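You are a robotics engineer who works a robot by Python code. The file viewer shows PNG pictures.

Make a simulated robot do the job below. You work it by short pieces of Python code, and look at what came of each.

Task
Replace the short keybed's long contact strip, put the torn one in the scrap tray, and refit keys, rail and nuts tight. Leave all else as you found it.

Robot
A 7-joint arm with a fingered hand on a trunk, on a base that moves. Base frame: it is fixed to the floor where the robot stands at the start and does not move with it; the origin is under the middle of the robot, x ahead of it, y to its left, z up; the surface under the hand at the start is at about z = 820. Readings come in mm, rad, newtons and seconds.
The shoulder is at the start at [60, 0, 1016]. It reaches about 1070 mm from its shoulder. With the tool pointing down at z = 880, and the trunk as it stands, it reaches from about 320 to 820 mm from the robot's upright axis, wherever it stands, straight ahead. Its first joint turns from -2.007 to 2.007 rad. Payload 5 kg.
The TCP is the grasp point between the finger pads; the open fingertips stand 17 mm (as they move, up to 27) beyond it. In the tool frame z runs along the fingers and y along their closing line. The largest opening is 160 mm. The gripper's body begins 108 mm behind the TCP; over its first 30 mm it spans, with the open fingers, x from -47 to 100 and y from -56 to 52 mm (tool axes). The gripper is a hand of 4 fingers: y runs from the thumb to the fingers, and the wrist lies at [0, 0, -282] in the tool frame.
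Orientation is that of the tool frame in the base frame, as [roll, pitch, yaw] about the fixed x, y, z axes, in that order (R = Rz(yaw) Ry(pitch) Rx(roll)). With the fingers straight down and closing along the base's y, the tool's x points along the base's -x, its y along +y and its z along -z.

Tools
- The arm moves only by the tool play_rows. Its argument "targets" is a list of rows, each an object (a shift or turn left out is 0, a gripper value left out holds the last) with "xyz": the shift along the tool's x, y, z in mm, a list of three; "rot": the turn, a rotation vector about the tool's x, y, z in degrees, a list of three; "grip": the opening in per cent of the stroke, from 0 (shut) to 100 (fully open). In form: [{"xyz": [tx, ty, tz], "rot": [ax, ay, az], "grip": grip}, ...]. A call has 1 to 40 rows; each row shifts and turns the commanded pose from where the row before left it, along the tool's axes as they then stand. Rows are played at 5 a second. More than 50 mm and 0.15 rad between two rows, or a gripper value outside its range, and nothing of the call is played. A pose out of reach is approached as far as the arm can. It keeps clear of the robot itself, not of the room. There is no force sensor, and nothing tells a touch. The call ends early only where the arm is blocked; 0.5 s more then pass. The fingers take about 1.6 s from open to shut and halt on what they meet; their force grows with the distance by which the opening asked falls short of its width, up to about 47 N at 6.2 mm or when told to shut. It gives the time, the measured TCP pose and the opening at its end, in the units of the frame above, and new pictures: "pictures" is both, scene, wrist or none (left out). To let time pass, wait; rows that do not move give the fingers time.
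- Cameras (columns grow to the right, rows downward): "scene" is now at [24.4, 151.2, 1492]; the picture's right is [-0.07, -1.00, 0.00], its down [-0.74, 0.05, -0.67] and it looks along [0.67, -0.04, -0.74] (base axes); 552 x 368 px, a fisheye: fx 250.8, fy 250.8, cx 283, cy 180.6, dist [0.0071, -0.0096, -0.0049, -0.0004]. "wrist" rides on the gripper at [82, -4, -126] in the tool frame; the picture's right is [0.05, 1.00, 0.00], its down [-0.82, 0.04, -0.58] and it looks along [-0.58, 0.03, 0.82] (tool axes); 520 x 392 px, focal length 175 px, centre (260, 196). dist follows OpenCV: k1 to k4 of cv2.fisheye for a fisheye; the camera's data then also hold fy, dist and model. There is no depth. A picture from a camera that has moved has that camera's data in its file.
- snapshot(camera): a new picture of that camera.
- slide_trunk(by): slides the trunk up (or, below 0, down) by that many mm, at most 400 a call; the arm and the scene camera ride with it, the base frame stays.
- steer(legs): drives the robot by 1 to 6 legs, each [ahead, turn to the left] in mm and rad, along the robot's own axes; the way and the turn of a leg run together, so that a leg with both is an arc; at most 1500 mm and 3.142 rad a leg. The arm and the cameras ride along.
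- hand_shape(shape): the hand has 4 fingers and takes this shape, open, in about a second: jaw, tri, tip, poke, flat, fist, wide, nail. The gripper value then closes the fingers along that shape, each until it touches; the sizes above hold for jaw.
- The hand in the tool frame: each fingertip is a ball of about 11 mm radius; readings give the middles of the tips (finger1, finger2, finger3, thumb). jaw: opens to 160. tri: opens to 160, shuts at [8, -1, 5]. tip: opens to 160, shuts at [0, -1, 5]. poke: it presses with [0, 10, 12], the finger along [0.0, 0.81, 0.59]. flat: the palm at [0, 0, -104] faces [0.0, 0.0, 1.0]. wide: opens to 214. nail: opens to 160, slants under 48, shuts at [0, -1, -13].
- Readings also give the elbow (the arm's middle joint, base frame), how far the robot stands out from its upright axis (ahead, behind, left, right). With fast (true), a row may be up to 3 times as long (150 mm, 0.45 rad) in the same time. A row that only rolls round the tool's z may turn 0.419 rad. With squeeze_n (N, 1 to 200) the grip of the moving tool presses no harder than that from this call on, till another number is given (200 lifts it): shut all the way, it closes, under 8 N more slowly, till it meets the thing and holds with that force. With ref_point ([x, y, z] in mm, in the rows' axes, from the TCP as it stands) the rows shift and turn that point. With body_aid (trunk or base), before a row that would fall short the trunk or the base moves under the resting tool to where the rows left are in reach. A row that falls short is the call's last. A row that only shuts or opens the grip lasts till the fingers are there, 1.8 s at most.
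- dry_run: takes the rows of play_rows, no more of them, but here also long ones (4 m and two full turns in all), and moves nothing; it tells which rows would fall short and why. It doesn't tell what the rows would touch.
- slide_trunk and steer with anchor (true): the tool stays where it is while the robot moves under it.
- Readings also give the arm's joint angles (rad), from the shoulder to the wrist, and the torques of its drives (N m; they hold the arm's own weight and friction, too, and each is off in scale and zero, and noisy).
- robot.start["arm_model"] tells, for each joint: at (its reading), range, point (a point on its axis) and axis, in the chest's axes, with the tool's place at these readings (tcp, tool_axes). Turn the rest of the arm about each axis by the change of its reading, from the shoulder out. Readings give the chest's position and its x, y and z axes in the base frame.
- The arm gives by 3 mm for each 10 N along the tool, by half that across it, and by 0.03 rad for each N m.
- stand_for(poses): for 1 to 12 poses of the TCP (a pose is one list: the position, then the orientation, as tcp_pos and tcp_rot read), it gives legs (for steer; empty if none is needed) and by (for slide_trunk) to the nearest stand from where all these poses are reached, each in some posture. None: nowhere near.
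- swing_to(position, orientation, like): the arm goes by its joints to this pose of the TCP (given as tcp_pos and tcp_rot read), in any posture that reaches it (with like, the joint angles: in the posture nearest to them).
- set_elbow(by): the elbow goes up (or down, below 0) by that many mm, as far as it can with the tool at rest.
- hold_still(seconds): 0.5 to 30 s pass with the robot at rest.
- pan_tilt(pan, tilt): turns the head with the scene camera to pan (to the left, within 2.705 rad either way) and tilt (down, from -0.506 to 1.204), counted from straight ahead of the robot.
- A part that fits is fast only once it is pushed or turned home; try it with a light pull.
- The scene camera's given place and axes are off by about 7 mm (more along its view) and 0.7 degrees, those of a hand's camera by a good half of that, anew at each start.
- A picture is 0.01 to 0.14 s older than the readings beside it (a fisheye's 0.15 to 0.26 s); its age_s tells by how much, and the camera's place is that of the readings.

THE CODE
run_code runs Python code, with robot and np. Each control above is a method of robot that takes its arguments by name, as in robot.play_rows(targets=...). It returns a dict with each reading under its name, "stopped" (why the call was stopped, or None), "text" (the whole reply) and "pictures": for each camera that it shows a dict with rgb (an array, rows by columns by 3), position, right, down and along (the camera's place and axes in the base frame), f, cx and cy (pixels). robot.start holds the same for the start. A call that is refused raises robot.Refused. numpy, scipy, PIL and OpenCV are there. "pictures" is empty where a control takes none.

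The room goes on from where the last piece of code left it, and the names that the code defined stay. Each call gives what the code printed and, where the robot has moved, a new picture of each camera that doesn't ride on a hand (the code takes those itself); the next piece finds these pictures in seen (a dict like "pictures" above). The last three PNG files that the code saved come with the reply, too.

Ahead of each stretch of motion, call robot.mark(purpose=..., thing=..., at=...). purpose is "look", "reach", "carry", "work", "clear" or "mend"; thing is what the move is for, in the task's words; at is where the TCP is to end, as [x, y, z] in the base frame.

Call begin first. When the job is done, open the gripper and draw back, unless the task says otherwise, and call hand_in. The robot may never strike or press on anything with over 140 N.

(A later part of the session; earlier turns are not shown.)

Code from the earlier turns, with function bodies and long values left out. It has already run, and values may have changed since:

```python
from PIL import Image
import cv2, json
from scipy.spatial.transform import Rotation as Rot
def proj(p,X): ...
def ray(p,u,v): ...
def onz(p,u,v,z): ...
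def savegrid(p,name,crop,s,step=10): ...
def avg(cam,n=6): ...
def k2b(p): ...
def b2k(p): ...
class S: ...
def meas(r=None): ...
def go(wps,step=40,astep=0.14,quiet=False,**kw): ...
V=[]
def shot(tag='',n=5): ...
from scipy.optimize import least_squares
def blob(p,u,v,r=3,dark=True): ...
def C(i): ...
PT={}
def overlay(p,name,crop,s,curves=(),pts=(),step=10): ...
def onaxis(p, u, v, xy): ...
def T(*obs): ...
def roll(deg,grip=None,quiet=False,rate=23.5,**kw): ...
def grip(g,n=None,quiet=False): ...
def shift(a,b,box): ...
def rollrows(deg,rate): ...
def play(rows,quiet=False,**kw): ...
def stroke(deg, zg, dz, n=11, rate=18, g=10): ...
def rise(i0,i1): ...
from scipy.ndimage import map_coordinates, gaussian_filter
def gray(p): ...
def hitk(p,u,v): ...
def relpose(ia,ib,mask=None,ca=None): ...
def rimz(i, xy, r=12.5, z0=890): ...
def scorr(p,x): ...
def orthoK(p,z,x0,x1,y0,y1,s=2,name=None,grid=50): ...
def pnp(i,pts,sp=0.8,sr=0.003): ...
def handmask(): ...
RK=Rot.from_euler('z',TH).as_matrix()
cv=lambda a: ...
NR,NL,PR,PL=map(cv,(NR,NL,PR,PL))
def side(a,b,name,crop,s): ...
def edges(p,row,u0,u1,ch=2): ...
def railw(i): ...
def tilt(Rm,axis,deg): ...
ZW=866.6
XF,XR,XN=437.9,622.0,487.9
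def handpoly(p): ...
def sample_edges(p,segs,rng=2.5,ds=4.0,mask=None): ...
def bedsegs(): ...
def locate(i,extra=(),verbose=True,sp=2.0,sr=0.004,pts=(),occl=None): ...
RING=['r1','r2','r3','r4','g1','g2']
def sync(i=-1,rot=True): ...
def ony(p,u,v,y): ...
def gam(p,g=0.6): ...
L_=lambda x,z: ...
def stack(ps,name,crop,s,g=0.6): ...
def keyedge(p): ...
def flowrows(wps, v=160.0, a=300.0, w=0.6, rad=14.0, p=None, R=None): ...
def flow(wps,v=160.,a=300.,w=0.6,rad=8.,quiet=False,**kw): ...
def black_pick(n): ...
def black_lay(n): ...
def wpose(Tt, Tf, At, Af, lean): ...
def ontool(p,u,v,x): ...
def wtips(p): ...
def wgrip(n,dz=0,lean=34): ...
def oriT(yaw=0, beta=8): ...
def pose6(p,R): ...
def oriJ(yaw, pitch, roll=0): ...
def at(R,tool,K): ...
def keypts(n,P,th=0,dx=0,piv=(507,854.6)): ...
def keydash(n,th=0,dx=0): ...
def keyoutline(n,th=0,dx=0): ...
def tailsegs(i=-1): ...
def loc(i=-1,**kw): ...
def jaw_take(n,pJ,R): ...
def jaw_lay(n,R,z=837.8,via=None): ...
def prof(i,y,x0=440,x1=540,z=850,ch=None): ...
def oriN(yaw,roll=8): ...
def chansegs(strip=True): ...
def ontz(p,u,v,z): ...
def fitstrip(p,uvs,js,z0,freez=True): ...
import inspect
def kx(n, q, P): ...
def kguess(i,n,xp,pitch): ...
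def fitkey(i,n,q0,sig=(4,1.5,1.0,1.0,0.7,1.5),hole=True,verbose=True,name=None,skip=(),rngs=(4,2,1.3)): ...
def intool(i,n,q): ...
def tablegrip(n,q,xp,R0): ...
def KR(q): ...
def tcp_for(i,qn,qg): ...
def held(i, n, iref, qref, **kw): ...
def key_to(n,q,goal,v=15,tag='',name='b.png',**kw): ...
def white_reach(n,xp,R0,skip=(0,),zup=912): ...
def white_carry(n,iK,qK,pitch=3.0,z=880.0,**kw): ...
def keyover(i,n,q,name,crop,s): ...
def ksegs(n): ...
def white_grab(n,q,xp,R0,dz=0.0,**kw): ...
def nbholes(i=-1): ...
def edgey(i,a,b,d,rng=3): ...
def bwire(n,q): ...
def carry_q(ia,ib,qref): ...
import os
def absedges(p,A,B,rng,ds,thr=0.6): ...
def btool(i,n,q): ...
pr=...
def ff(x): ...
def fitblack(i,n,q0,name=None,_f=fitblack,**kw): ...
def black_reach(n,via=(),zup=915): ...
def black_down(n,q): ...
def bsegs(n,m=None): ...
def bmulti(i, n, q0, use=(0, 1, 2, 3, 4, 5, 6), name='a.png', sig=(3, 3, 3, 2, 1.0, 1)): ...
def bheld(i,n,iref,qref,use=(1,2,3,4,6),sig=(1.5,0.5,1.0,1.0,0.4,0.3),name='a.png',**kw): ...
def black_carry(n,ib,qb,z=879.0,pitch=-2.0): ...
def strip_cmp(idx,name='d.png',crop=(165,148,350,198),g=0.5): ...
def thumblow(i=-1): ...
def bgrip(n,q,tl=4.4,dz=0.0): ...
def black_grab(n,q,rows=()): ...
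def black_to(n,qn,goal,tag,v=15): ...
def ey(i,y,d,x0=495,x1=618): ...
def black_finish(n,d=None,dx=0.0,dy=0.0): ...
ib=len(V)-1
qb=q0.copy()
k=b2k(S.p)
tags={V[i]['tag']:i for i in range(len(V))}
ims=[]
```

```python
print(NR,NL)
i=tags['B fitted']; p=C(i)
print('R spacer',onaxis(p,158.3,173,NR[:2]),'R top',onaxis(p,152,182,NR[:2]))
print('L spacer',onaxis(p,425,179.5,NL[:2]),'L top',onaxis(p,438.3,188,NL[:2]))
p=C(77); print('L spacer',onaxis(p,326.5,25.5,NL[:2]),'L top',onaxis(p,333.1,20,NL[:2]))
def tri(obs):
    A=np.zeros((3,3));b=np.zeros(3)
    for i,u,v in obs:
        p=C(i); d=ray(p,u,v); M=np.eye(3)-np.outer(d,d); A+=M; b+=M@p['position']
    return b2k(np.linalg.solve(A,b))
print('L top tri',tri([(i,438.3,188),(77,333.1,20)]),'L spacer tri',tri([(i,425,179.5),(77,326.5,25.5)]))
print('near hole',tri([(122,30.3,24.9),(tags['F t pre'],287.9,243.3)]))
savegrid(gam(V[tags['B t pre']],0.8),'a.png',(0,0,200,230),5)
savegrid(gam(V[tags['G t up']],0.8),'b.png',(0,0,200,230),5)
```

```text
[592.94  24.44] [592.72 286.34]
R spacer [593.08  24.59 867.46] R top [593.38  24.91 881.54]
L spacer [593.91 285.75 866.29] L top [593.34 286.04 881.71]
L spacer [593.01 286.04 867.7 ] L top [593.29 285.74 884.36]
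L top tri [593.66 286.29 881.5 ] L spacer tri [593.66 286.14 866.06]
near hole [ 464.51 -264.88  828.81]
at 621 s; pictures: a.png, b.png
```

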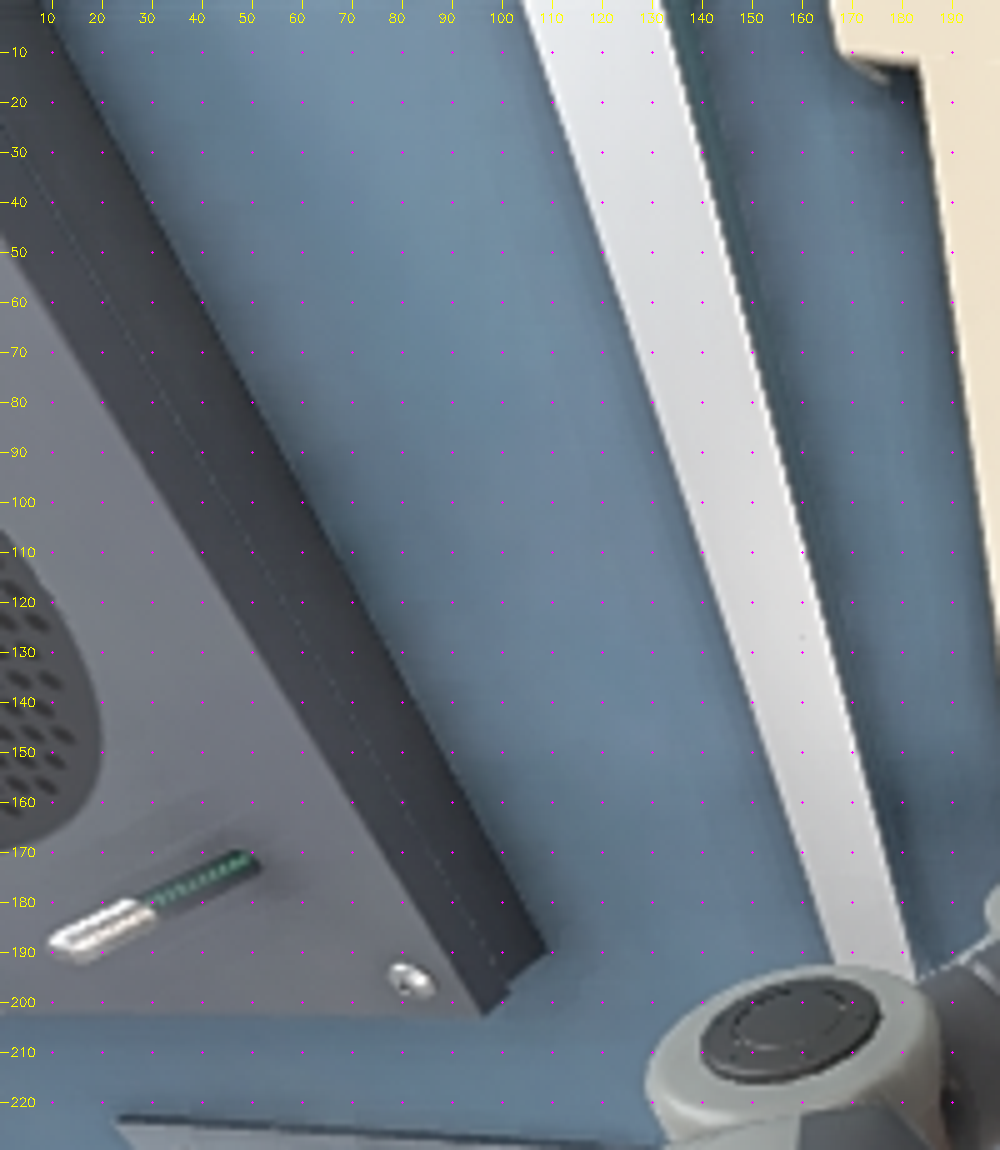

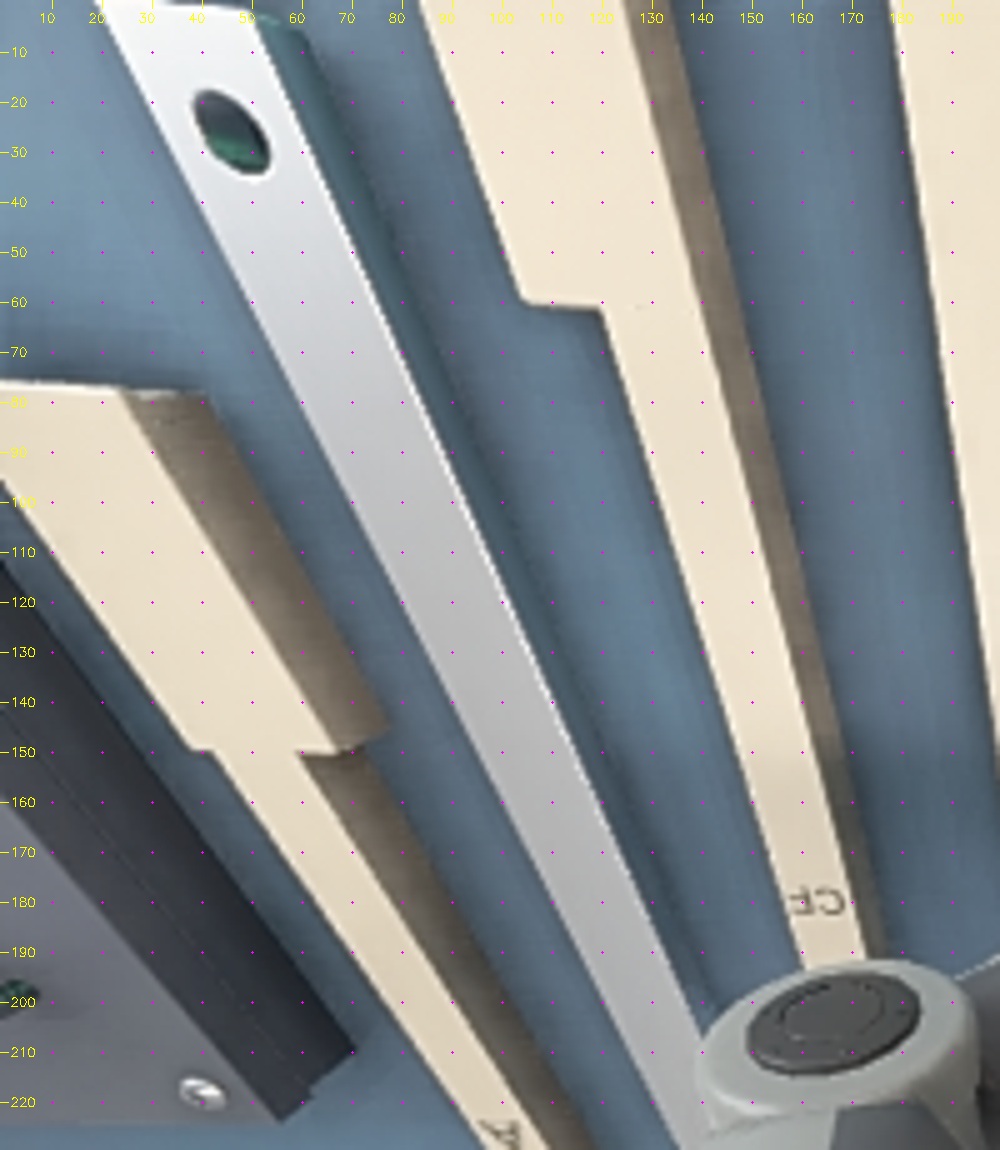

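```python
def rx(q,P): return np.array(P,float)@Rot.from_euler('xyz',q[3:],degrees=True).as_matrix().T+q[:3]
RW,RH,RE=8.0,130.75,141.6
def fitrail(i,q0,sig=(4,3,1.5,0.4,0.3,1.5),rngs=(4,2,1.2),name=None,hole=True,end=True):
    p=C(i); q=np.array(q0,float); q0=q.copy(); sig=np.array(sig); D=Rot.from_euler('xyz',q0[3:],degrees=True).as_matrix()
    tm=np.zeros((392,520),np.uint8); tm[298:]=1
    for t in p['tips']:
        c=p['tp']+p['tR']@t; d=(c-p['position'])@p['along']; cv2.circle(tm,tuple(int(round(a)) for a in proj(p,c)),int(14*175/d+1),1,-1)
    sg=[([-135,-RW,0],[138,-RW,0],[0,1,0]),([-135,RW,0],[138,RW,0],[0,-1,0])]+([([RE,-6,0],[RE,6,0],[-1,0,0])] if end else [])
    for rng in rngs:
        X=[];U=[];N=[];J=[]
        for j,(a,b,d) in enumerate(sg):
            A,B=rx(q,a),rx(q,b)
            for e in sample_edges(p,[(A,B,D@d)],rng,ds=4.0 if j<2 else 2.0,mask=tm>0):
                s=np.linalg.norm(b2k(e[0])-A)/np.linalg.norm(B-A); X.append(np.array(a)+(np.array(b)-a)*s); U.append(e[1]); N.append(e[2]); J.append(j)
        X,U,N,J=map(np.array,(X,U,N,J))
        if hole: hu=np.array(blob(p,*proj(p,k2b(rx(q,[RH,0,0]))),4))
        f=lambda q:np.r_[((proj(p,k2b(rx(q,X)))-U)*N).sum(1)/0.3,(proj(p,k2b(rx(q,[RH,0,0])))-hu)/0.25 if hole else [],(q-q0)/sig]
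        s=least_squares(f,q,loss='soft_l1'); q=s.x
    r=s.fun[:len(J)]*0.3
    print(V[i]['tag'],'q',q.round(2),'far',rx(q,[RH,0,-8]).round(2),'near',rx(q,[-RH,0,-8]).round(2),{int(j):(int((J==j).sum()),float(r[J==j].mean().round(2))) for j in set(J)},(s.fun[len(J):len(J)+2]*0.25).round(2) if hole else '')
    if name: overlay(p,name,(215,0,315,295),4,curves=[rx(q,[[-100,-RW,0],[RE,-RW,0],[RE,RW,0],[-100,RW,0]])],pts=[rx(q,[RH,0,0])])
    return q
fitrail(44,[595.3,-264,829.6,0,0,0.66]); fitrail(35,[592.6,155.3,875,0,0,-90],hole=False,name='b.png')
S.p,S.R=meas(); k=b2k(S.p)
robot.mark(purpose='clear',thing='black key A#',at=list(k2b([k[0],k[1],918])))
flow([dict(p=[k[0],k[1],918])],v=110,a=250,quiet=True)
RR=oriN(0.66,6.5); pr=at(RR,[0,-2,-4],[595.3,-264,828.1]); print(pr)
robot.mark(purpose='reach',thing='rail',at=list(k2b(pr)))
S.last=robot.hand_shape(shape='nail')
flow([dict(p=[pr[0],pr[1],900],R=RR,g=15),dict(p=pr+[0,0,20],v=80)],v=210,a=280,w=0.7,rad=12)
shot('rail pre',6); qr=fitrail(-1,[595.3,-264,829.8,0,0,0.66],name='a.png'); print(S.last['fingertips'])
```

```text
Traceback (most recent call last):
  File "code226", line 23, in <module>
    fitrail(44,[595.3,-264,829.6,0,0,0.66]); fitrail(35,[592.6,155.3,875,0,0,-90],hole=False,name='b.png')
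    ~~~~~~~^^^^^^^^^^^^^^^^^^^^^^^^^^^^^^^^
  File "code226", line 13, in fitrail
    for e in sample_edges(p,[(A,B,D@d)],rng,ds=4.0 if j<2 else 2.0,mask=tm>0):
             ~~~~~~~~~~~~^^^^^^^^^^^^^^^^^^^^^^^^^^^^^^^^^^^^^^^^^^^^^^^^^^^^
  File "code56", line 25, in sample_edges
    if typ!='dark' and typ!='bright':
       ^^^^^^^^^^^
ValueError: The truth value of an array with more than one element is ambiguous. Use a.any() or a.all()
at 621 s; pictures: none, as the robot has not moved
```

```python
exec(inspect.getsource(fitrail).replace("(A,B,D@d)","(A,B,list(D@d))"))
fitrail(44,[595.3,-264,829.6,0,0,0.66]); fitrail(35,[592.6,155.3,875,0,0,-90],hole=False,name='b.png')
S.p,S.R=meas(); k=b2k(S.p)
robot.mark(purpose='clear',thing='black key A#',at=list(k2b([k[0],k[1],918])))
flow([dict(p=[k[0],k[1],918])],v=110,a=250,quiet=True)
RR=oriN(0.66,6.5); pr=at(RR,[0,-2,-4],[595.3,-264,828.1]); print(pr)
robot.mark(purpose='reach',thing='rail',at=list(k2b(pr)))
S.last=robot.hand_shape(shape='nail')
flow([dict(p=[pr[0],pr[1],900],R=RR,g=15),dict(p=pr+[0,0,20],v=80)],v=210,a=280,w=0.7,rad=12)
shot('rail pre',6); qr=fitrail(-1,[595.3,-264,829.8,0,0,0.66],name='a.png'); print(S.last['fingertips'])
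```

```text
rail rel q [ 597.19 -262.79  827.14   -0.07   -0.3     0.32] far [ 727.98 -262.07  819.82] near [ 466.49 -263.52  818.46] {0: (49, -0.0), 1: (50, -0.01), 2: (6, 0.01)} [-0.05  0.03]
rail open q [591.29 156.07 872.74   0.02  -0.81 -90.2 ] far [590.83  25.22 866.58] near [591.75 286.7  862.91] {0: (49, -0.02), 1: (49, 0.0), 2: (4, 0.01)} 
[ 595.27 -261.56  824.35]
t 628.7 K [ 592.5 -261.8  841.5] err [-2.8 -0.3 -2.9] rot err [ 0.07  0.06 -0.46] w 24.3 stop None q [0.906, 1.154, 1.398, 1.552, -1.538, 1.672, -1.871]
rail pre q [ 596.78 -263.52  827.06   -0.05   -0.01    0.41] far [ 727.52 -262.59  819.09] near [ 466.03 -264.45  819.03] {0: (62, 0.01), 1: (62, -0.01), 2: (6, 0.03)} [-0.07  0.1 ]
[[29.7, 123.8, -15.1], [-0.3, 22.1, -11.9], [-30.5, 125.2, -15.4], [0.8, -25.3, -14.7]]
at 629 s; pictures: scene, b.png, a.png
```

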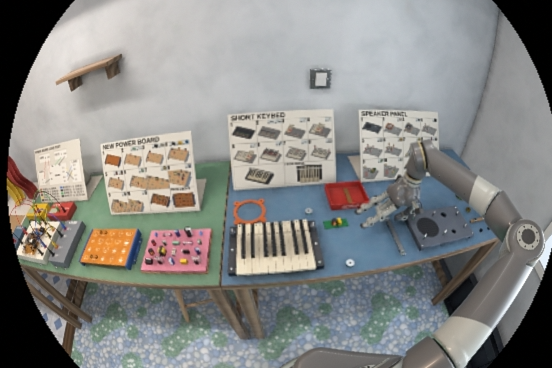

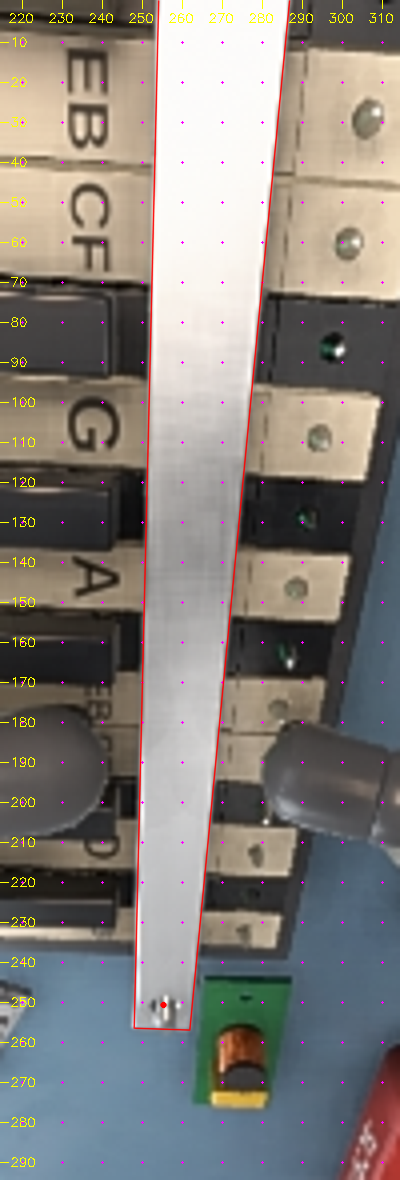

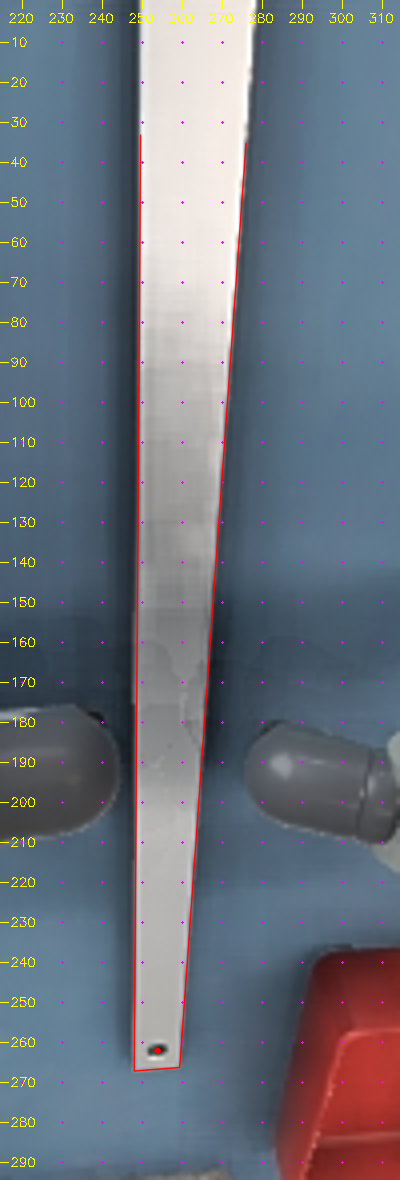

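```python
for i in (34,35):
    locate(i,pts=RING)
    p=C(i)
    for x,d in ((584,[1,0,0]),(600,[-1,0,0])):
        E=sample_edges(p,[([x,30,875],[x,230,875],d)],2.5,ds=8); Q=np.array([b2k(onz(p,*e[1],875)) for e in E]); print(i,x,np.polyval(np.polyfit(Q[:,1],Q[:,0],1),[24.6,155,286]).round(2),len(Q))
    print(edgey(i,[587,13.8,875],[597,13.8,875],[0,1,0]))
RW=7.85
for i in (34,35): fitrail(i,[592.6,155.3,875,0,0,-90],hole=False)
qr=fitrail(-1,[595.3,-264,829.3,0,0,0.5])
```

```text
nail 159 4 res 0.11 tcp [593.31 110.27 923.13] d [ 0.38 -0.73 -0.67] [-0.02  0.02  0.01]
34 584 [583.85 584.35 584.85] 24
34 600 [599.81 600.03 600.25] 24
[[589.5, 14.8], [594.5, 14.6]]
rail open 105 4 res 0.22 tcp [593.36 109.9  869.28] d [ 0.73 -0.88 -0.52] [-0.22 -0.16 -0.09]
35 584 [583.32 584.22 585.13] 23
35 600 [599.49 599.78 600.08] 23
[[589.5, 14.6], [594.4, 18.3]]
nail q [592.19 156.6  874.93   0.02  -0.14 -90.15] far [591.84  25.83 867.25] near [592.55 287.33 866.6 ] {0: (51, 0.01), 1: (52, 0.0), 2: (5, -0.03)} 
rail open q [592.04 158.13 874.41   0.03  -0.91 -90.3 ] far [591.36  27.27 868.5 ] near [592.71 288.73 864.33] {0: (48, -0.01), 1: (48, 0.01), 2: (4, -0.0)} 
rail pre q [ 593.34 -263.84  829.47    0.      0.07    0.42] far [ 724.07 -262.88  821.31] near [ 462.58 -264.79  821.64] {0: (61, 0.03), 1: (61, 0.0), 2: (6, 0.02)} [-0.07  0.06]
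at 629 s; pictures: none, as the robot has not moved
```

```python
sync(-1,rot=True); RR=oriN(0.42,6.5); pr=at(RR,[0,-2,-4],[594.9,-263.8,827.7]); print(pr)
flow([dict(p=pr,R=RR)],v=30,a=100)
shot('rail t open',6); qr=fitrail(-1,[594.5,-263.8,829.5,0,0,0.42],sig=(3,3,1.5,0.3,0.15,1)); iro=len(V)-1
def rtool(i,q):
    p=C(i); T=lambda P:(p['tR'].T@(k2b(rx(q,P))-p['tp'])).round(2); return T([0,0,0]),T([RH,0,0]),T([-RH,0,0])
c,_,_=rtool(-1,qr); print(rtool(-1,qr),S.last['fingertips'])
if abs(c[0])<4.5 and abs(c[1]+2)<2.5 and -8<c[2]<-3.5:
    r=play([{'grip':0}]+[{}]*2,squeeze_n=22); print(r['fingertips'])
    shot('rail t grip',4); qr=fitrail(-1,qr,sig=(1,3,1.0,0.3,0.15,1)); print(rtool(-1,qr)); irg=len(V)-1
    k=b2k(S.p); robot.mark(purpose='carry',thing='rail',at=list(k2b([593.3,155.3,876])))
    flow([dict(p=k+[0,0,20])],v=30,a=80)
    shot('rail t up',6); side(V[-2],V[-1],'a.png',(225,0,305,280),4); print(S.last['fingertips'])
else: print('not centred')
```

```text
[ 594.88 -261.36  823.95]
t 630.0 K [ 596.2 -260.9  823.6] err [ 1.4  0.5 -0.4] rot err [ 0.18 -0.06  0.36] w 24.3 stop None q [0.897, 1.187, 1.389, 1.555, -1.562, 1.655, -1.861]
rail t open q [ 594.49 -263.94  828.93   -0.03   -0.08    0.48] far [ 725.24 -262.84  821.11] near [ 463.75 -265.04  820.75] {0: (60, 0.03), 1: (60, 0.0), 2: (5, 0.05)} [0.04 0.15]
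(array([ 1.79, -2.41, -5.65]), array([-128.96,   -3.07,   -5.78]), array([132.54,  -1.76,  -5.52])) [[29.7, 123.8, -15.1], [-0.3, 22.1, -11.9], [-30.5, 125.2, -15.4], [0.8, -25.3, -14.7]]
t 632.1 K [ 596.3 -261.8  826.3] err [ 1.4 -0.5  2.3] rot err [0.07 0.   0.3 ] w 5.9 stop None q [0.897, 1.187, 1.389, 1.553, -1.562, 1.656, -1.861]
[[29.8, 103.1, 1.5], [-0.4, 12.0, -11.3], [-30.0, 105.3, -0.8], [0.0, -18.1, -14.3]]
rail t grip q [ 593.73 -264.13  831.56    0.06   -0.08    0.59] far [ 724.49 -262.78  823.74] near [ 463.   -265.46  823.37] {0: (52, 0.05), 1: (52, 0.04), 2: (6, -0.03)} [ 0.05 -0.02]
(array([ 2.6 , -1.64, -5.48]), array([-128.15,   -1.92,   -5.7 ]), array([133.35,  -1.37,  -5.26]))
t 633.6 K [ 594.2 -259.6  845.2] err [-0.7  1.8  1.2] rot err [0.18 0.   0.24] w 5.1 stop None q [0.899, 1.154, 1.401, 1.545, -1.538, 1.679, -1.88]
[[29.1, 94.6, 4.3], [-0.4, 12.0, -11.3], [-29.7, 97.4, 4.0], [0.0, -17.9, -13.3]]
at 634 s; pictures: scene, a.png
```

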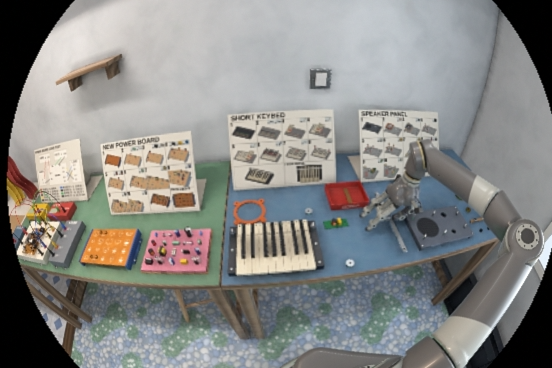

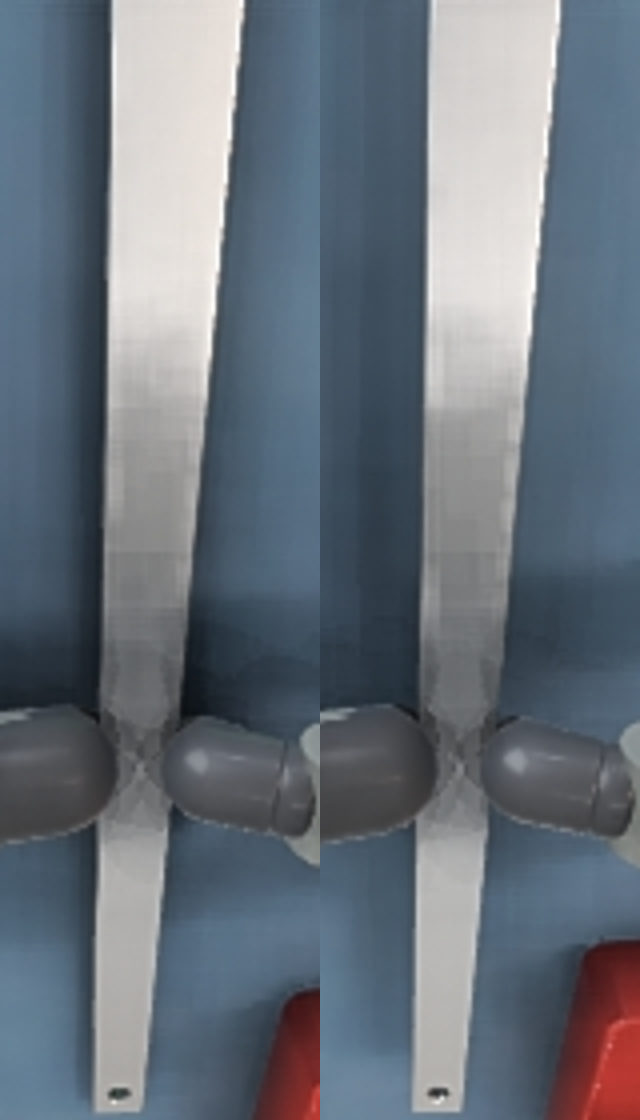

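```python
def RQ(q): return Rot.from_euler('xyz',q[3:],degrees=True).as_matrix()
def rcarry(ia,ib,q):
    a,b=C(ia),C(ib); D=RK.T@b['tR']@a['tR'].T@RK
    return np.r_[b2k(b['tp'])+D@(q[:3]-b2k(a['tp'])),Rot.from_matrix(D@RQ(q)).as_euler('xyz',degrees=True)]
def rtcp(i,qn,qg):
    p=C(i); qg=np.array(qg,float); D=RQ(qg)@RQ(qn).T
    return qg[:3]+D@(b2k(p['tp'])-qn[:3]), RK@D@RK.T@p['tR']
iru=len(V)-1; qru=fitrail(iru,rcarry(irg,iru,qr),sig=(0.7,3,1.0,0.5,0.3,1)); print(rtool(iru,qru))
S.p,S.R=meas(); k=b2k(S.p)
pt,Rt=rtcp(iru,qru,[593.2,155.9,894.5,0,0,-90]); print(pt)
flow([dict(p=[k[0],k[1],912],v=110),dict(p=[pt[0],pt[1],915],R=Rt),dict(p=pt,v=45)],v=170,a=180,w=0.5,rad=8)
shot('rail hover',6); locate(-1,pts=RING); q0=rcarry(iru,len(V)-1,qru); print(q0.round(2))
q=fitrail(-1,q0,sig=(1,0.7,1.0,0.5,0.3,1),rngs=(2,1.5,1.2),name='a.png'); print(rtool(-1,q))
Image.fromarray(V[-1]['rgb']).resize((1040,784),Image.BICUBIC).save('b.png')
ps=avg('scene',10); savegrid(ps,'c.png',(215,195,335,285),9)
```

```text
rail t up q [ 591.1  -262.18  850.7     0.4    -0.05    0.55] far [ 721.85 -260.86  842.8 ] near [ 460.36 -263.38  842.59] {0: (52, 0.03), 1: (52, 0.02), 2: (5, 0.03)} [0.01 0.22]
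(array([ 3.09, -1.92, -5.76]), array([-127.66,   -2.15,   -5.89]), array([133.84,  -1.69,  -5.63]))
[595.74 152.82 888.98]
t 642.0 K [597.7 151.2 887.5] err [ 1.9 -1.6 -1.5] rot err [-0.05 -0.05  0.3 ] w 4.1 stop None q [0.253, 1.004, 1.464, 1.754, -1.588, 1.585, 0.613]
rail hover 109 4 res 0.15 tcp [597.6  151.55 886.73] d [-0.06  0.35 -0.77] [ 0.16 -0.02  0.05]
[595.03 154.6  892.26   0.07   0.12 -89.65]
rail hover q [595.84 157.15 892.22   0.28  -0.46 -89.73] far [596.5   26.34 885.28] near [595.27 287.83 883.17] {0: (51, 0.05), 1: (50, 0.06), 2: (5, -0.08)} [-0.1  -0.07]
(array([ 5.63, -1.1 , -5.63]), array([-125.11,   -1.37,   -7.09]), array([136.37,  -0.82,  -4.16]))
at 642 s; pictures: scene, a.png, b.png, c.png
```

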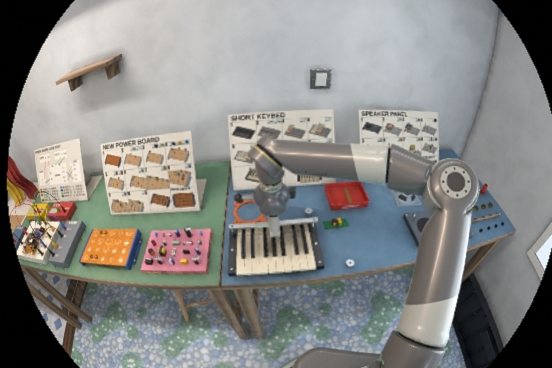

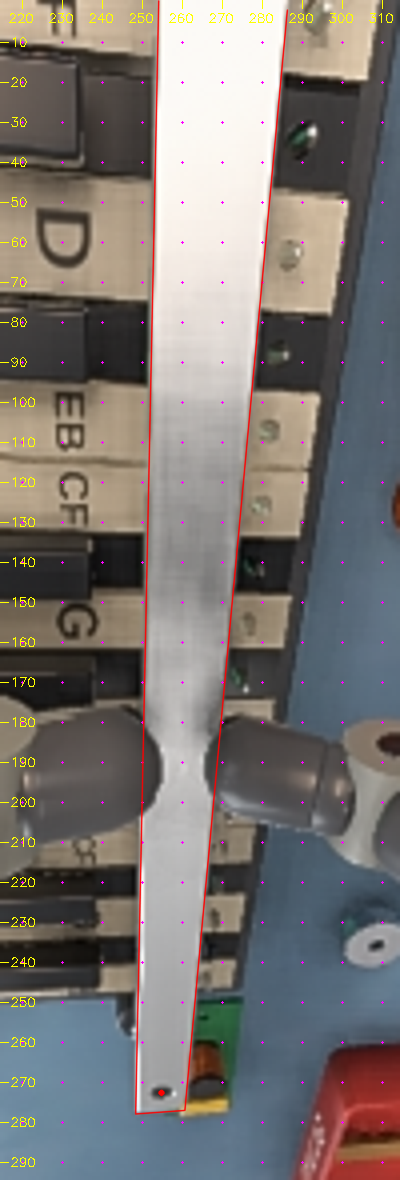

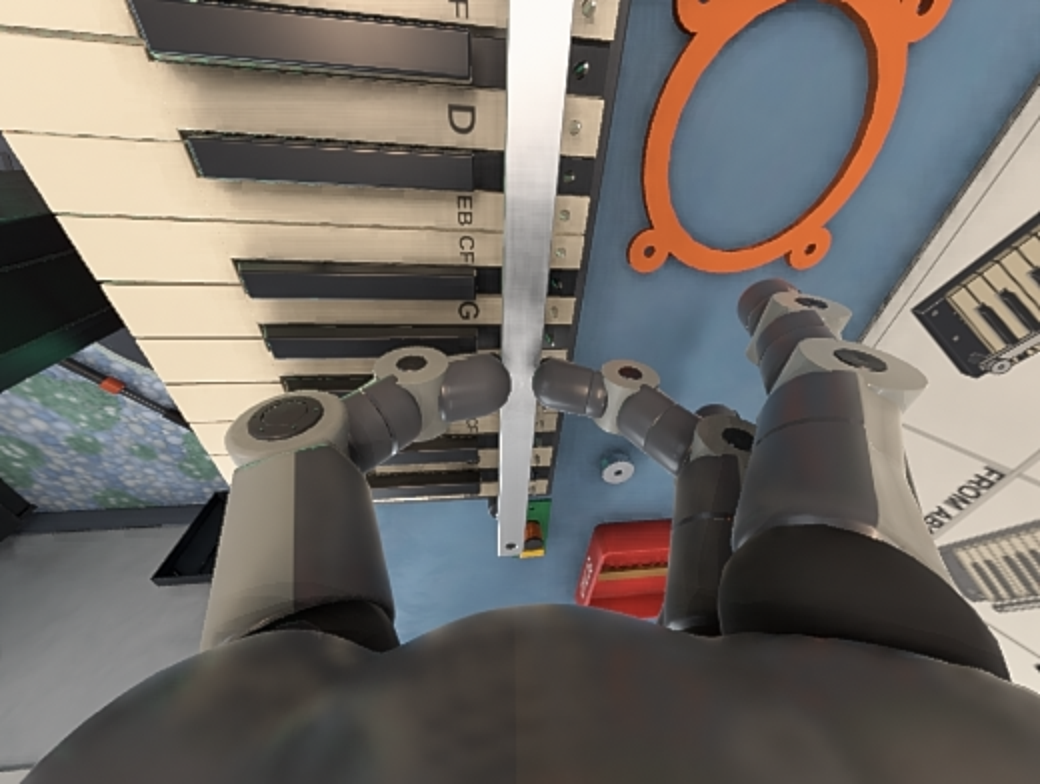

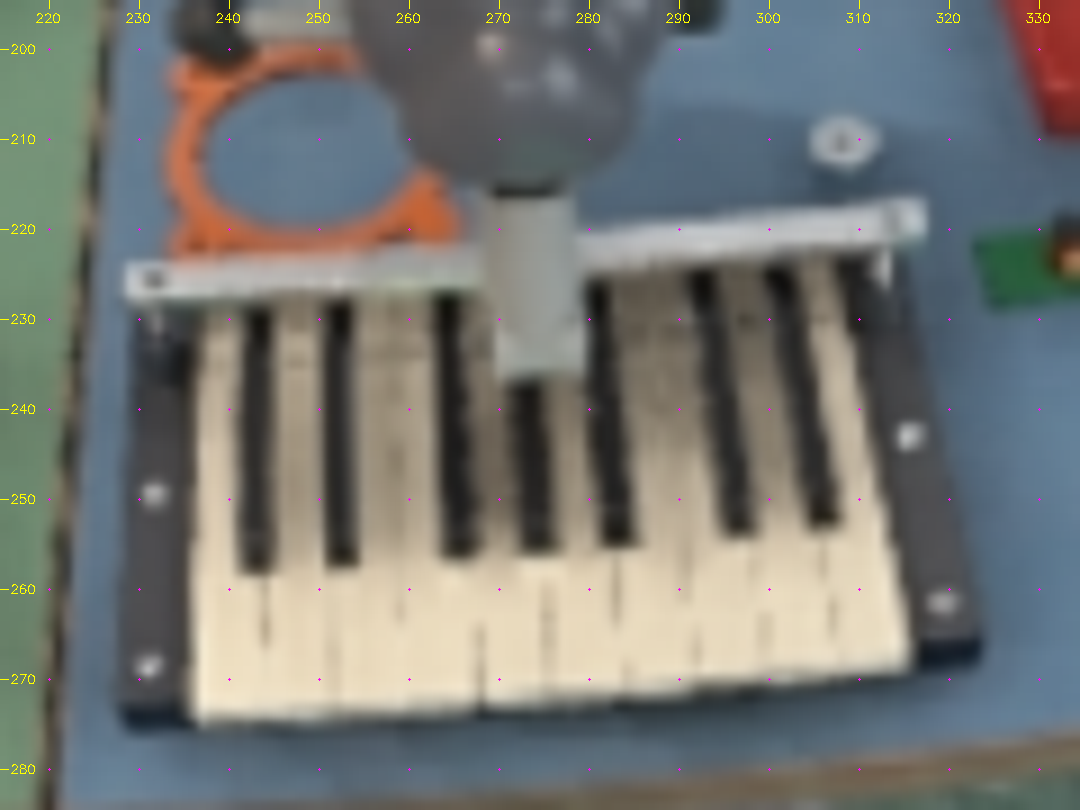

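```python
def scene_rail(q,ps=None):
    ps=ps or avg('scene',14)
    def cam(d):
        c=dict(ps); Rr=Rot.from_rotvec(d[3:]).as_matrix(); c['position']=np.array(ps['position'])+d[:3]
        for k in ('right','down','along'): c[k]=Rr@np.array(ps[k])
        return c
    names=['scrFL','scrFR','scrML','scrMR']; uv0=[(231.1,268.6),(319.3,261.5),(231.7,249.4),(315.6,243.0)]
    U=np.array([blob(ps,*u,2.5,dark=False) for u in uv0]); X=np.array([PT[n] for n in names])
    d=least_squares(lambda d:np.r_[(proj(cam(d),X)-U).ravel()/0.15,d[:3]/7,d[3:]/0.012],np.zeros(6),x_scale=[1,1,1,.002,.002,.002]).x
    c=cam(d); print('screw res',(proj(c,X)-U).round(2).tolist())
    def ed(a,b,dn,z):
        E=sample_edges(c,[(a,b,dn)],1.5,ds=3.0); return np.mean([b2k(onz(c,*e[1],z)) for e in E],0)[1].round(2)
    kl,kr=ed([445,268.55,ZW],[560,268.55,ZW],[0,-1,0],ZW),ed([445,41.85,ZW],[560,41.85,ZW],[0,1,0],ZW)
    z=q[2]; x=q[0]
    el,er=ed([x-4,q[1]+RE,z],[x+4,q[1]+RE,z],[0,-1,0],z),ed([x-4,q[1]-RE,z],[x+4,q[1]-RE,z],[0,1,0],z)
    h=b2k(onz(c,*blob(ps,*proj(c,k2b(rx(q,[-RH,0,0]))),2),z))
    print('keys',kl,kr,'mid',round((kl+kr)/2,2),'rail ends',el,er,'mid',round((el+er)/2,2),'len',round(el-er,1),'=> rail centre',round((el+er)/2-(kl+kr)/2+155.2,2),'left hole',h.round(1))
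scene_rail(q); scene_rail(q)
for i in (irg,iru,-1): print(np.round(blob(V[i],254.7,273,3),2))
```

```text
Traceback (most recent call last):
  File "code231", line 18, in <module>
    scene_rail(q); scene_rail(q)
    ~~~~~~~~~~^^^
  File "code231", line 8, in scene_rail
    U=np.array([blob(ps,*u,2.5,dark=False) for u in uv0]); X=np.array([PT[n] for n in names])
                ~~~~^^^^^^^^^^^^^^^^^^^^^^
  File "code11", line 9, in blob
    U,W=U[ok],W[ok]; a=g[W,U]; a=-a if dark else a
                       ~^^^^^
IndexError: arrays used as indices must be of integer (or boolean) type
at 642 s; pictures: none, as the robot has not moved
```

```python
exec(inspect.getsource(scene_rail).replace("*u,2.5,dark","*u,3,dark"))
scene_rail(q); scene_rail(q)
for i in (irg,iru,-1): print(np.round(blob(V[i],254.7,273,3),2))
```

```text
screw res [[-0.06, -0.08], [0.11, 0.02], [0.05, 0.07], [-0.1, -0.01]]
numpy/_core/fromnumeric.py:3860: RuntimeWarning: Mean of empty slice.
  return _methods._mean(a, axis=axis, dtype=dtype,
numpy/_core/_methods.py:144: RuntimeWarning: invalid value encountered in scalar divide
  ret = ret.dtype.type(ret / rcount)
Traceback (most recent call last):
  File "code232", line 2, in <module>
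    scene_rail(q); scene_rail(q)
    ~~~~~~~~~~^^^
IndexError: invalid index to scalar variable.
at 642 s; pictures: none, as the robot has not moved
```

```python
def scene_cam(ps):
    def cam(d):
        c=dict(ps); Rr=Rot.from_rotvec(d[3:]).as_matrix(); c['position']=np.array(ps['position'])+d[:3]
        for k in ('right','down','along'): c[k]=Rr@np.array(ps[k])
        return c
    names=['scrFL','scrFR','scrML','scrMR']; X=np.array([PT[n] for n in names]); uv0=[(231.1,268.6),(319.3,261.5),(231.7,249.4),(315.6,243.0)]
    U=np.array([blob(ps,*u,3,dark=False) for u in uv0])
    d=least_squares(lambda d:np.r_[(proj(cam(d),X)-U).ravel()/0.15,d[:3]/7,d[3:]/0.012],np.zeros(6),x_scale=[1,1,1,.002,.002,.002]).x
    return cam(d)
def scene_rail(q,name=None):
    c=scene_cam(avg('scene',14)); g=c['rgb'].astype(float).mean(2)
    def ed(x0,x1,y,z,sgn):
        ys=np.arange(y-9,y+9,0.1); pr=np.mean([map_coordinates(g,proj(c,k2b(np.c_[np.full_like(ys,x),ys,np.full_like(ys,z)]))[:,::-1].T,order=3) for x in np.linspace(x0,x1,9)],0)
        d=np.clip(sgn*np.gradient(gaussian_filter(pr,8)),0,None); d=np.clip(d-0.4*d.max(),0,None); return round((ys*d).sum()/d.sum(),2)
    kl,kr=ed(445,560,268.55,ZW,-1),ed(445,560,41.85,ZW,1); x,z=q[0],q[2]
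    el,er=ed(x-4,x+4,q[1]+RE,z,-1),ed(x-4,x+4,q[1]-RE,z,1)
    h=b2k(onz(c,*blob(c,*proj(c,k2b(rx(q,[-RH,0,0]))),2),z))
    print('keys',kl,kr,'mid',round((kl+kr)/2,2),'rail ends',el,er,'mid',round((el+er)/2,2),'len',round(el-er,1),'=> rail centre',round((el+er)/2-(kl+kr)/2+155.2,2),'left hole',h.round(1))
    if name: overlay(c,name,(215,195,335,285),9,curves=[rx(q,[[-RE,-RW,0],[RE,-RW,0],[RE,RW,0],[-RE,RW,0],[-RE,-RW,0]])],pts=[[593.4,286.1,881.6],[593.2,24.6,881.6],[XF,41.85,ZW],[XF,268.55,ZW]])
scene_rail(q,'c.png'); scene_rail(q)
for i in (irg,iru,-1): print(np.round(blob(V[i],254.7,273,3),2))
```

```text
keys 269.57 40.23 mid 154.9 rail ends 297.32 8.92 mid 153.12 len 288.4 => rail centre 153.42 left hole [586.5 289.4 892.2]
keys 269.58 40.23 mid 154.9 rail ends 297.22 8.92 mid 153.07 len 288.3 => rail centre 153.36 left hole [586.5 289.4 892.2]
[254.22 272.9 ]
[254.08 272.58]
[254.85 272.63]
at 642 s; pictures: c.png
```

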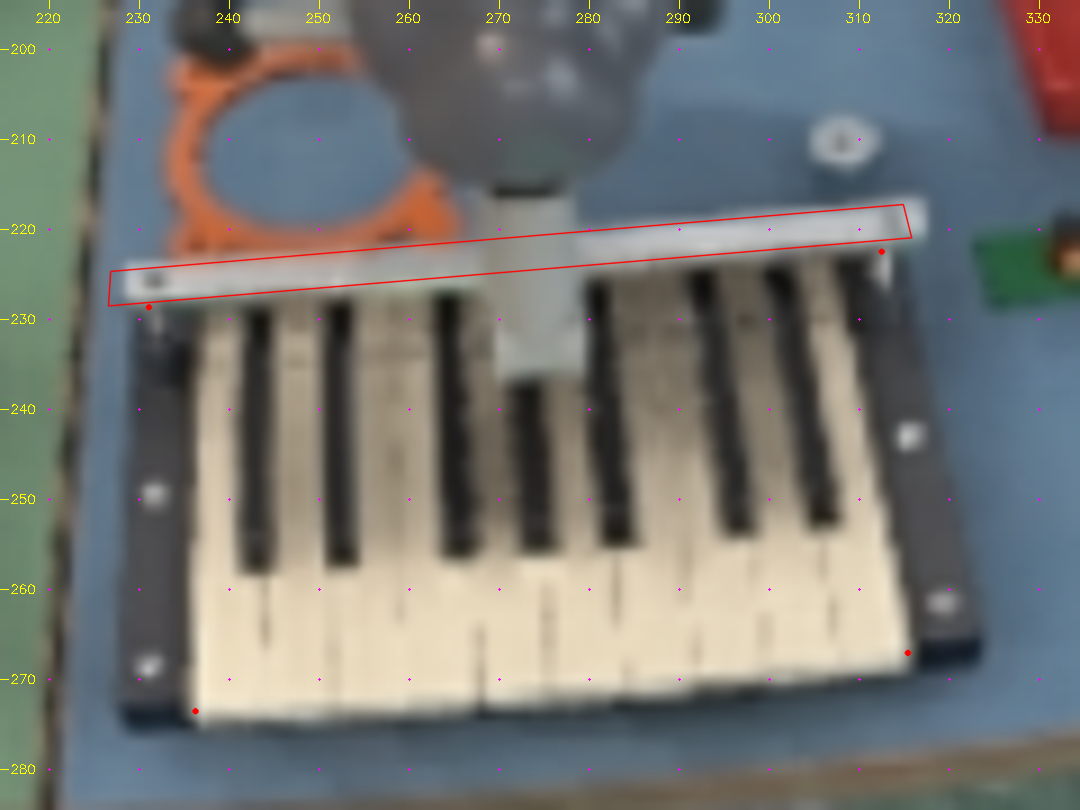

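```python
sync(-1,rot=True); qn=np.r_[q[0],154.2,892.2,0.1,0.0,q[5]]; i0=len(V)-1
pt,Rt=rtcp(-1,qn,[593.3,155.35,891.0,0.1,0,-90.0]); flow([dict(p=pt,R=Rt)],v=12,a=50,w=0.1)
def rail_look(tag,i0,qn):
    shot(tag,6); locate(-1,pts=RING); q0=rcarry(i0,len(V)-1,qn); print('rigid',q0.round(2),'far',rx(q0,[RH,0,-8]).round(2),'near',rx(q0,[-RH,0,-8]).round(2))
    q=fitrail(-1,q0,sig=(0.7,0.5,0.5,0.5,0.2,1),rngs=(2,1.5,1.2)); print('hole px',np.round(blob(V[-1],*proj(C(-1),k2b(rx(q,[RH,0,0]))),3),2)); return q,q0
q,q0=rail_look('rail align',i0,qn); scene_rail(q0,'c.png')
```

```text
t 642.6 K [595.7 153.1 885.9] err [0.6 0.4 0.4] rot err [-0.11  0.08 -0.3 ] w 4.1 stop None q [0.253, 1.002, 1.466, 1.761, -1.588, 1.583, 0.628]
rail align 108 4 res 0.17 tcp [595.5  152.94 886.02] d [-0.19 -0.16  0.12] [ 0.1  -0.07  0.05]
rigid [593.76 155.6  891.49   0.09  -0.   -90.25] far [593.21  24.85 883.49] near [594.34 286.35 883.48]
rail align q [593.88 156.28 890.89   0.23  -0.22 -90.22] far [593.41  25.5  883.39] near [594.41 287.   882.39] {0: (51, -0.0), 1: (53, 0.04), 2: (6, -0.06)} [-0.14 -0.01]
hole px [254.88 272.72]
keys 269.67 40.53 mid 155.1 rail ends 298.0 10.49 mid 154.24 len 287.5 => rail centre 154.34 left hole [595.5 283.4 891.5]
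at 643 s; pictures: scene, c.png
```

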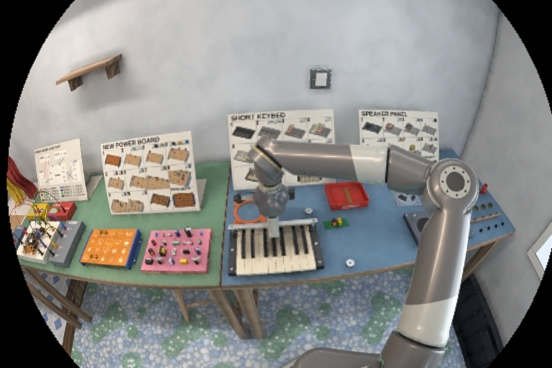

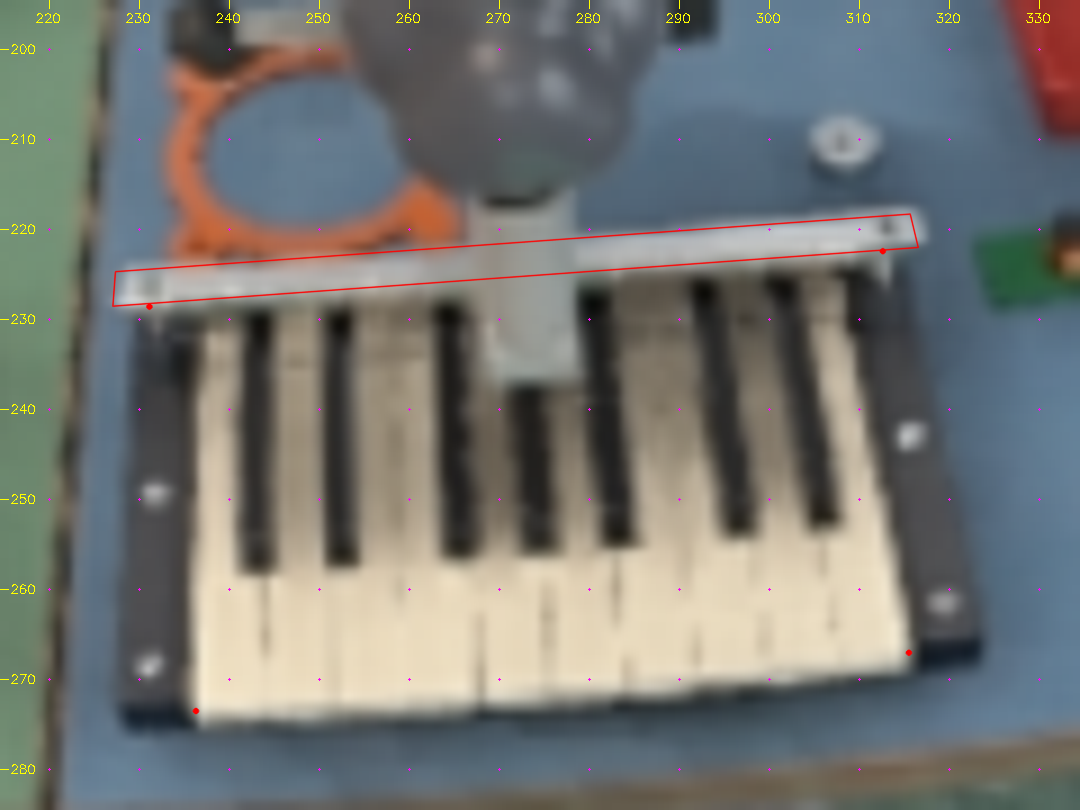

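```python
robot.mark(purpose='work',thing='rail',at=list(k2b([594.5,152.7,877.5])))
sync(-1,rot=True); k=b2k(S.p); i0=len(V)-1; qn=np.r_[q[0],q0[1],q0[2],q0[3],q0[4],q[5]]
go([dict(p=k+[-1.0,-0.2,-0.3],R=tilt(S.R,[0,0,1],0.2)),dict(p=k+[-1.0,-0.2,-5.0],step=1.0)])
q,q0=rail_look('rail on',i0,qn); print(S.last['fingertips'],S.last['joint torques'])
side(V[-2],V[-1],'a.png',(235,235,275,290),12); scene_rail(q0,'c.png')
```

```text
t 643.9 K [593.9 153.1 884.7] err [-0.6  0.4  3.7] rot err [ 0.07 -0.1  -0.25] w 4.5 stop None q [0.255, 1.002, 1.464, 1.765, -1.588, 1.58, 0.634]
rail on 107 4 res 0.12 tcp [594.49 152.99 885.73] d [ 0.61 -0.13  1.03] [-0.02 -0.01  0.09]
rigid [592.86 155.64 891.2    0.2    0.04 -90.18] far [592.48  24.9  883.1 ] near [593.3 286.4 883.3]
rail on q [593.08 156.36 890.74   0.33  -0.24 -90.2 ] far [592.67  25.58 883.29] near [593.59 287.08 882.18] {0: (50, 0.09), 1: (52, 0.06), 2: (6, -0.07)} [-0.16 -0.02]
hole px [255.07 272.92]
[[29.5, 93.8, 5.0], [-0.2, 14.3, -9.9], [-30.4, 96.8, 3.9], [0.0, -17.2, -14.0]] [-1.56, -18.92, 5.78, -1.65, -0.05, -0.46, 0.24]
keys 269.29 40.15 mid 154.72 rail ends 297.25 9.92 mid 153.58 len 287.3 => rail centre 154.06 left hole [591.7 282.5 891.2]
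at 644 s; pictures: scene, a.png, c.png
```

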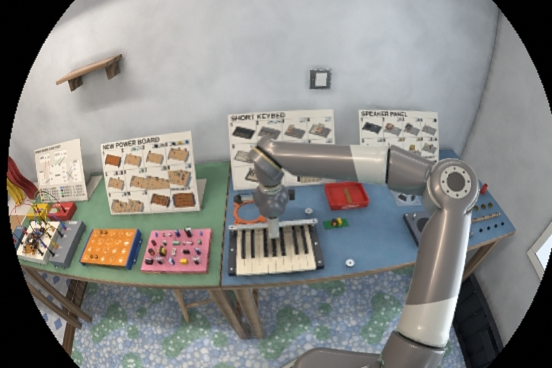

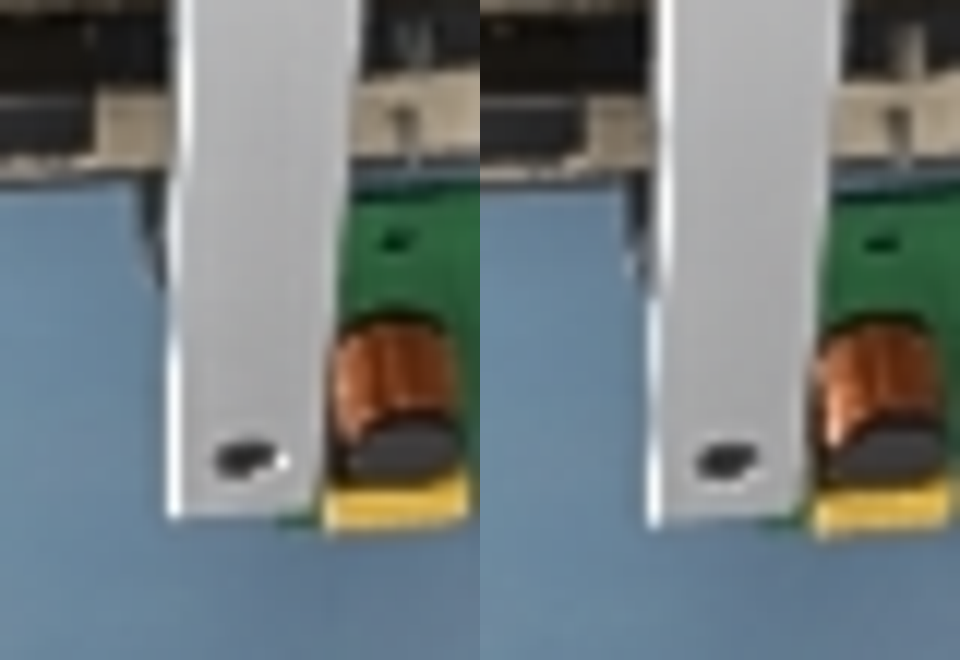

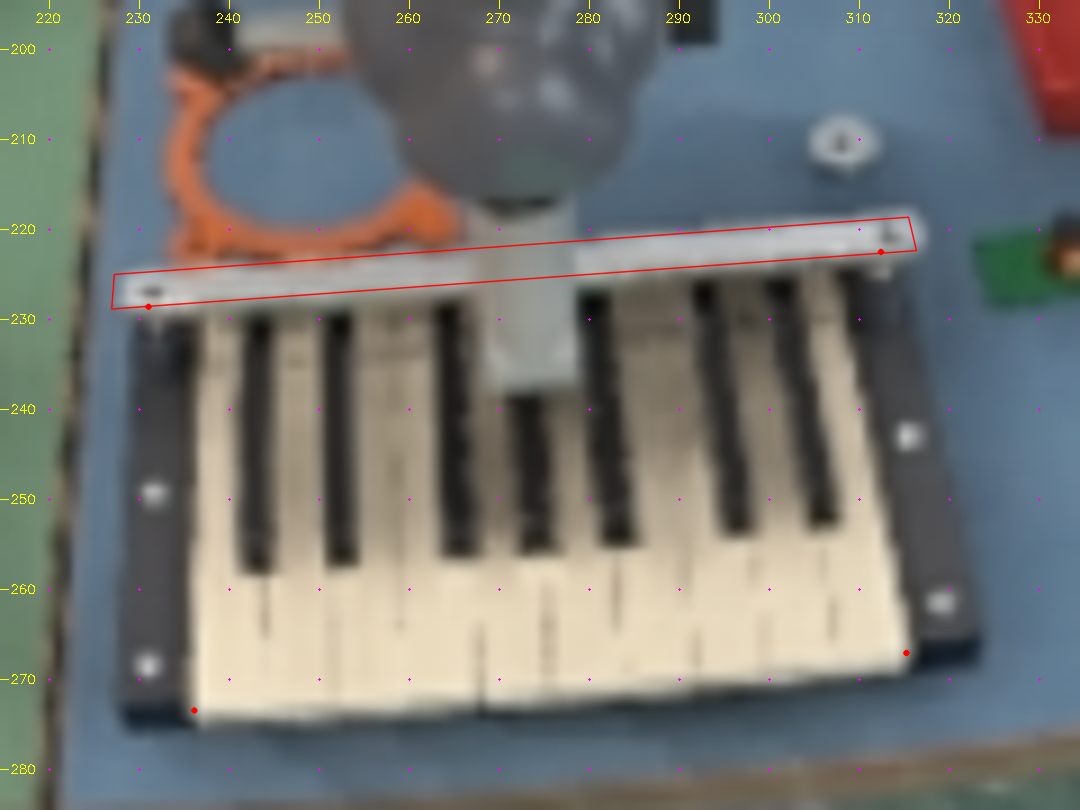

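```python
p=C(-1); print([b2k(onz(p,255.07,272.92,z)).round(1) for z in (889,890,891)])
k=b2k(S.p); i0=len(V)-1; qn=q0.copy()
go([dict(p=k+[0,0,3.0],step=1.6),dict(p=k+[0,2.2,3.0],step=0.6)]); play([{}])
q,q0=rail_look('rail slide',i0,qn); print(S.last['fingertips'],S.last['joint torques'])
```

```text
[array([593.2,  21.7, 889. ]), array([593. ,  23.4, 890. ]), array([592.9,  25. , 891. ])]
t 645.4 K [594.2 154.9 885.5] err [-0.3 -0.   1.5] rot err [-0.05 -0.05 -0.19] w 4.0 stop None q [0.25, 1.005, 1.466, 1.763, -1.593, 1.585, 0.635]
t 645.7 K [594.2 154.8 885.5] err [-0.3 -0.1  1.5] rot err [-0.05 -0.05 -0.19] w 4.0 stop None q [0.25, 1.005, 1.466, 1.763, -1.593, 1.585, 0.635]
rail slide 110 4 res 0.12 tcp [594.34 155.27 884.96] d [ 0.15  0.46 -0.54] [0.09 0.02 0.04]
rigid [592.71 157.93 890.43   0.11   0.04 -90.17] far [592.35  27.19 882.33] near [593.11 288.68 882.53]
rail slide q [593.04 158.67 889.63   0.19  -0.32 -90.2 ] far [592.61  27.88 882.36] near [593.53 289.37 880.89] {0: (51, 0.08), 1: (52, 0.06), 2: (5, -0.06)} [0.02 0.05]
hole px [254.94 272.72]
[[29.5, 93.8, 5.0], [-0.2, 14.3, -9.9], [-30.1, 93.8, 3.8], [0.5, -18.1, -13.8]] [-0.58, -23.61, 7.88, -3.36, -0.35, -0.39, 0.22]
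at 646 s; pictures: scene
```

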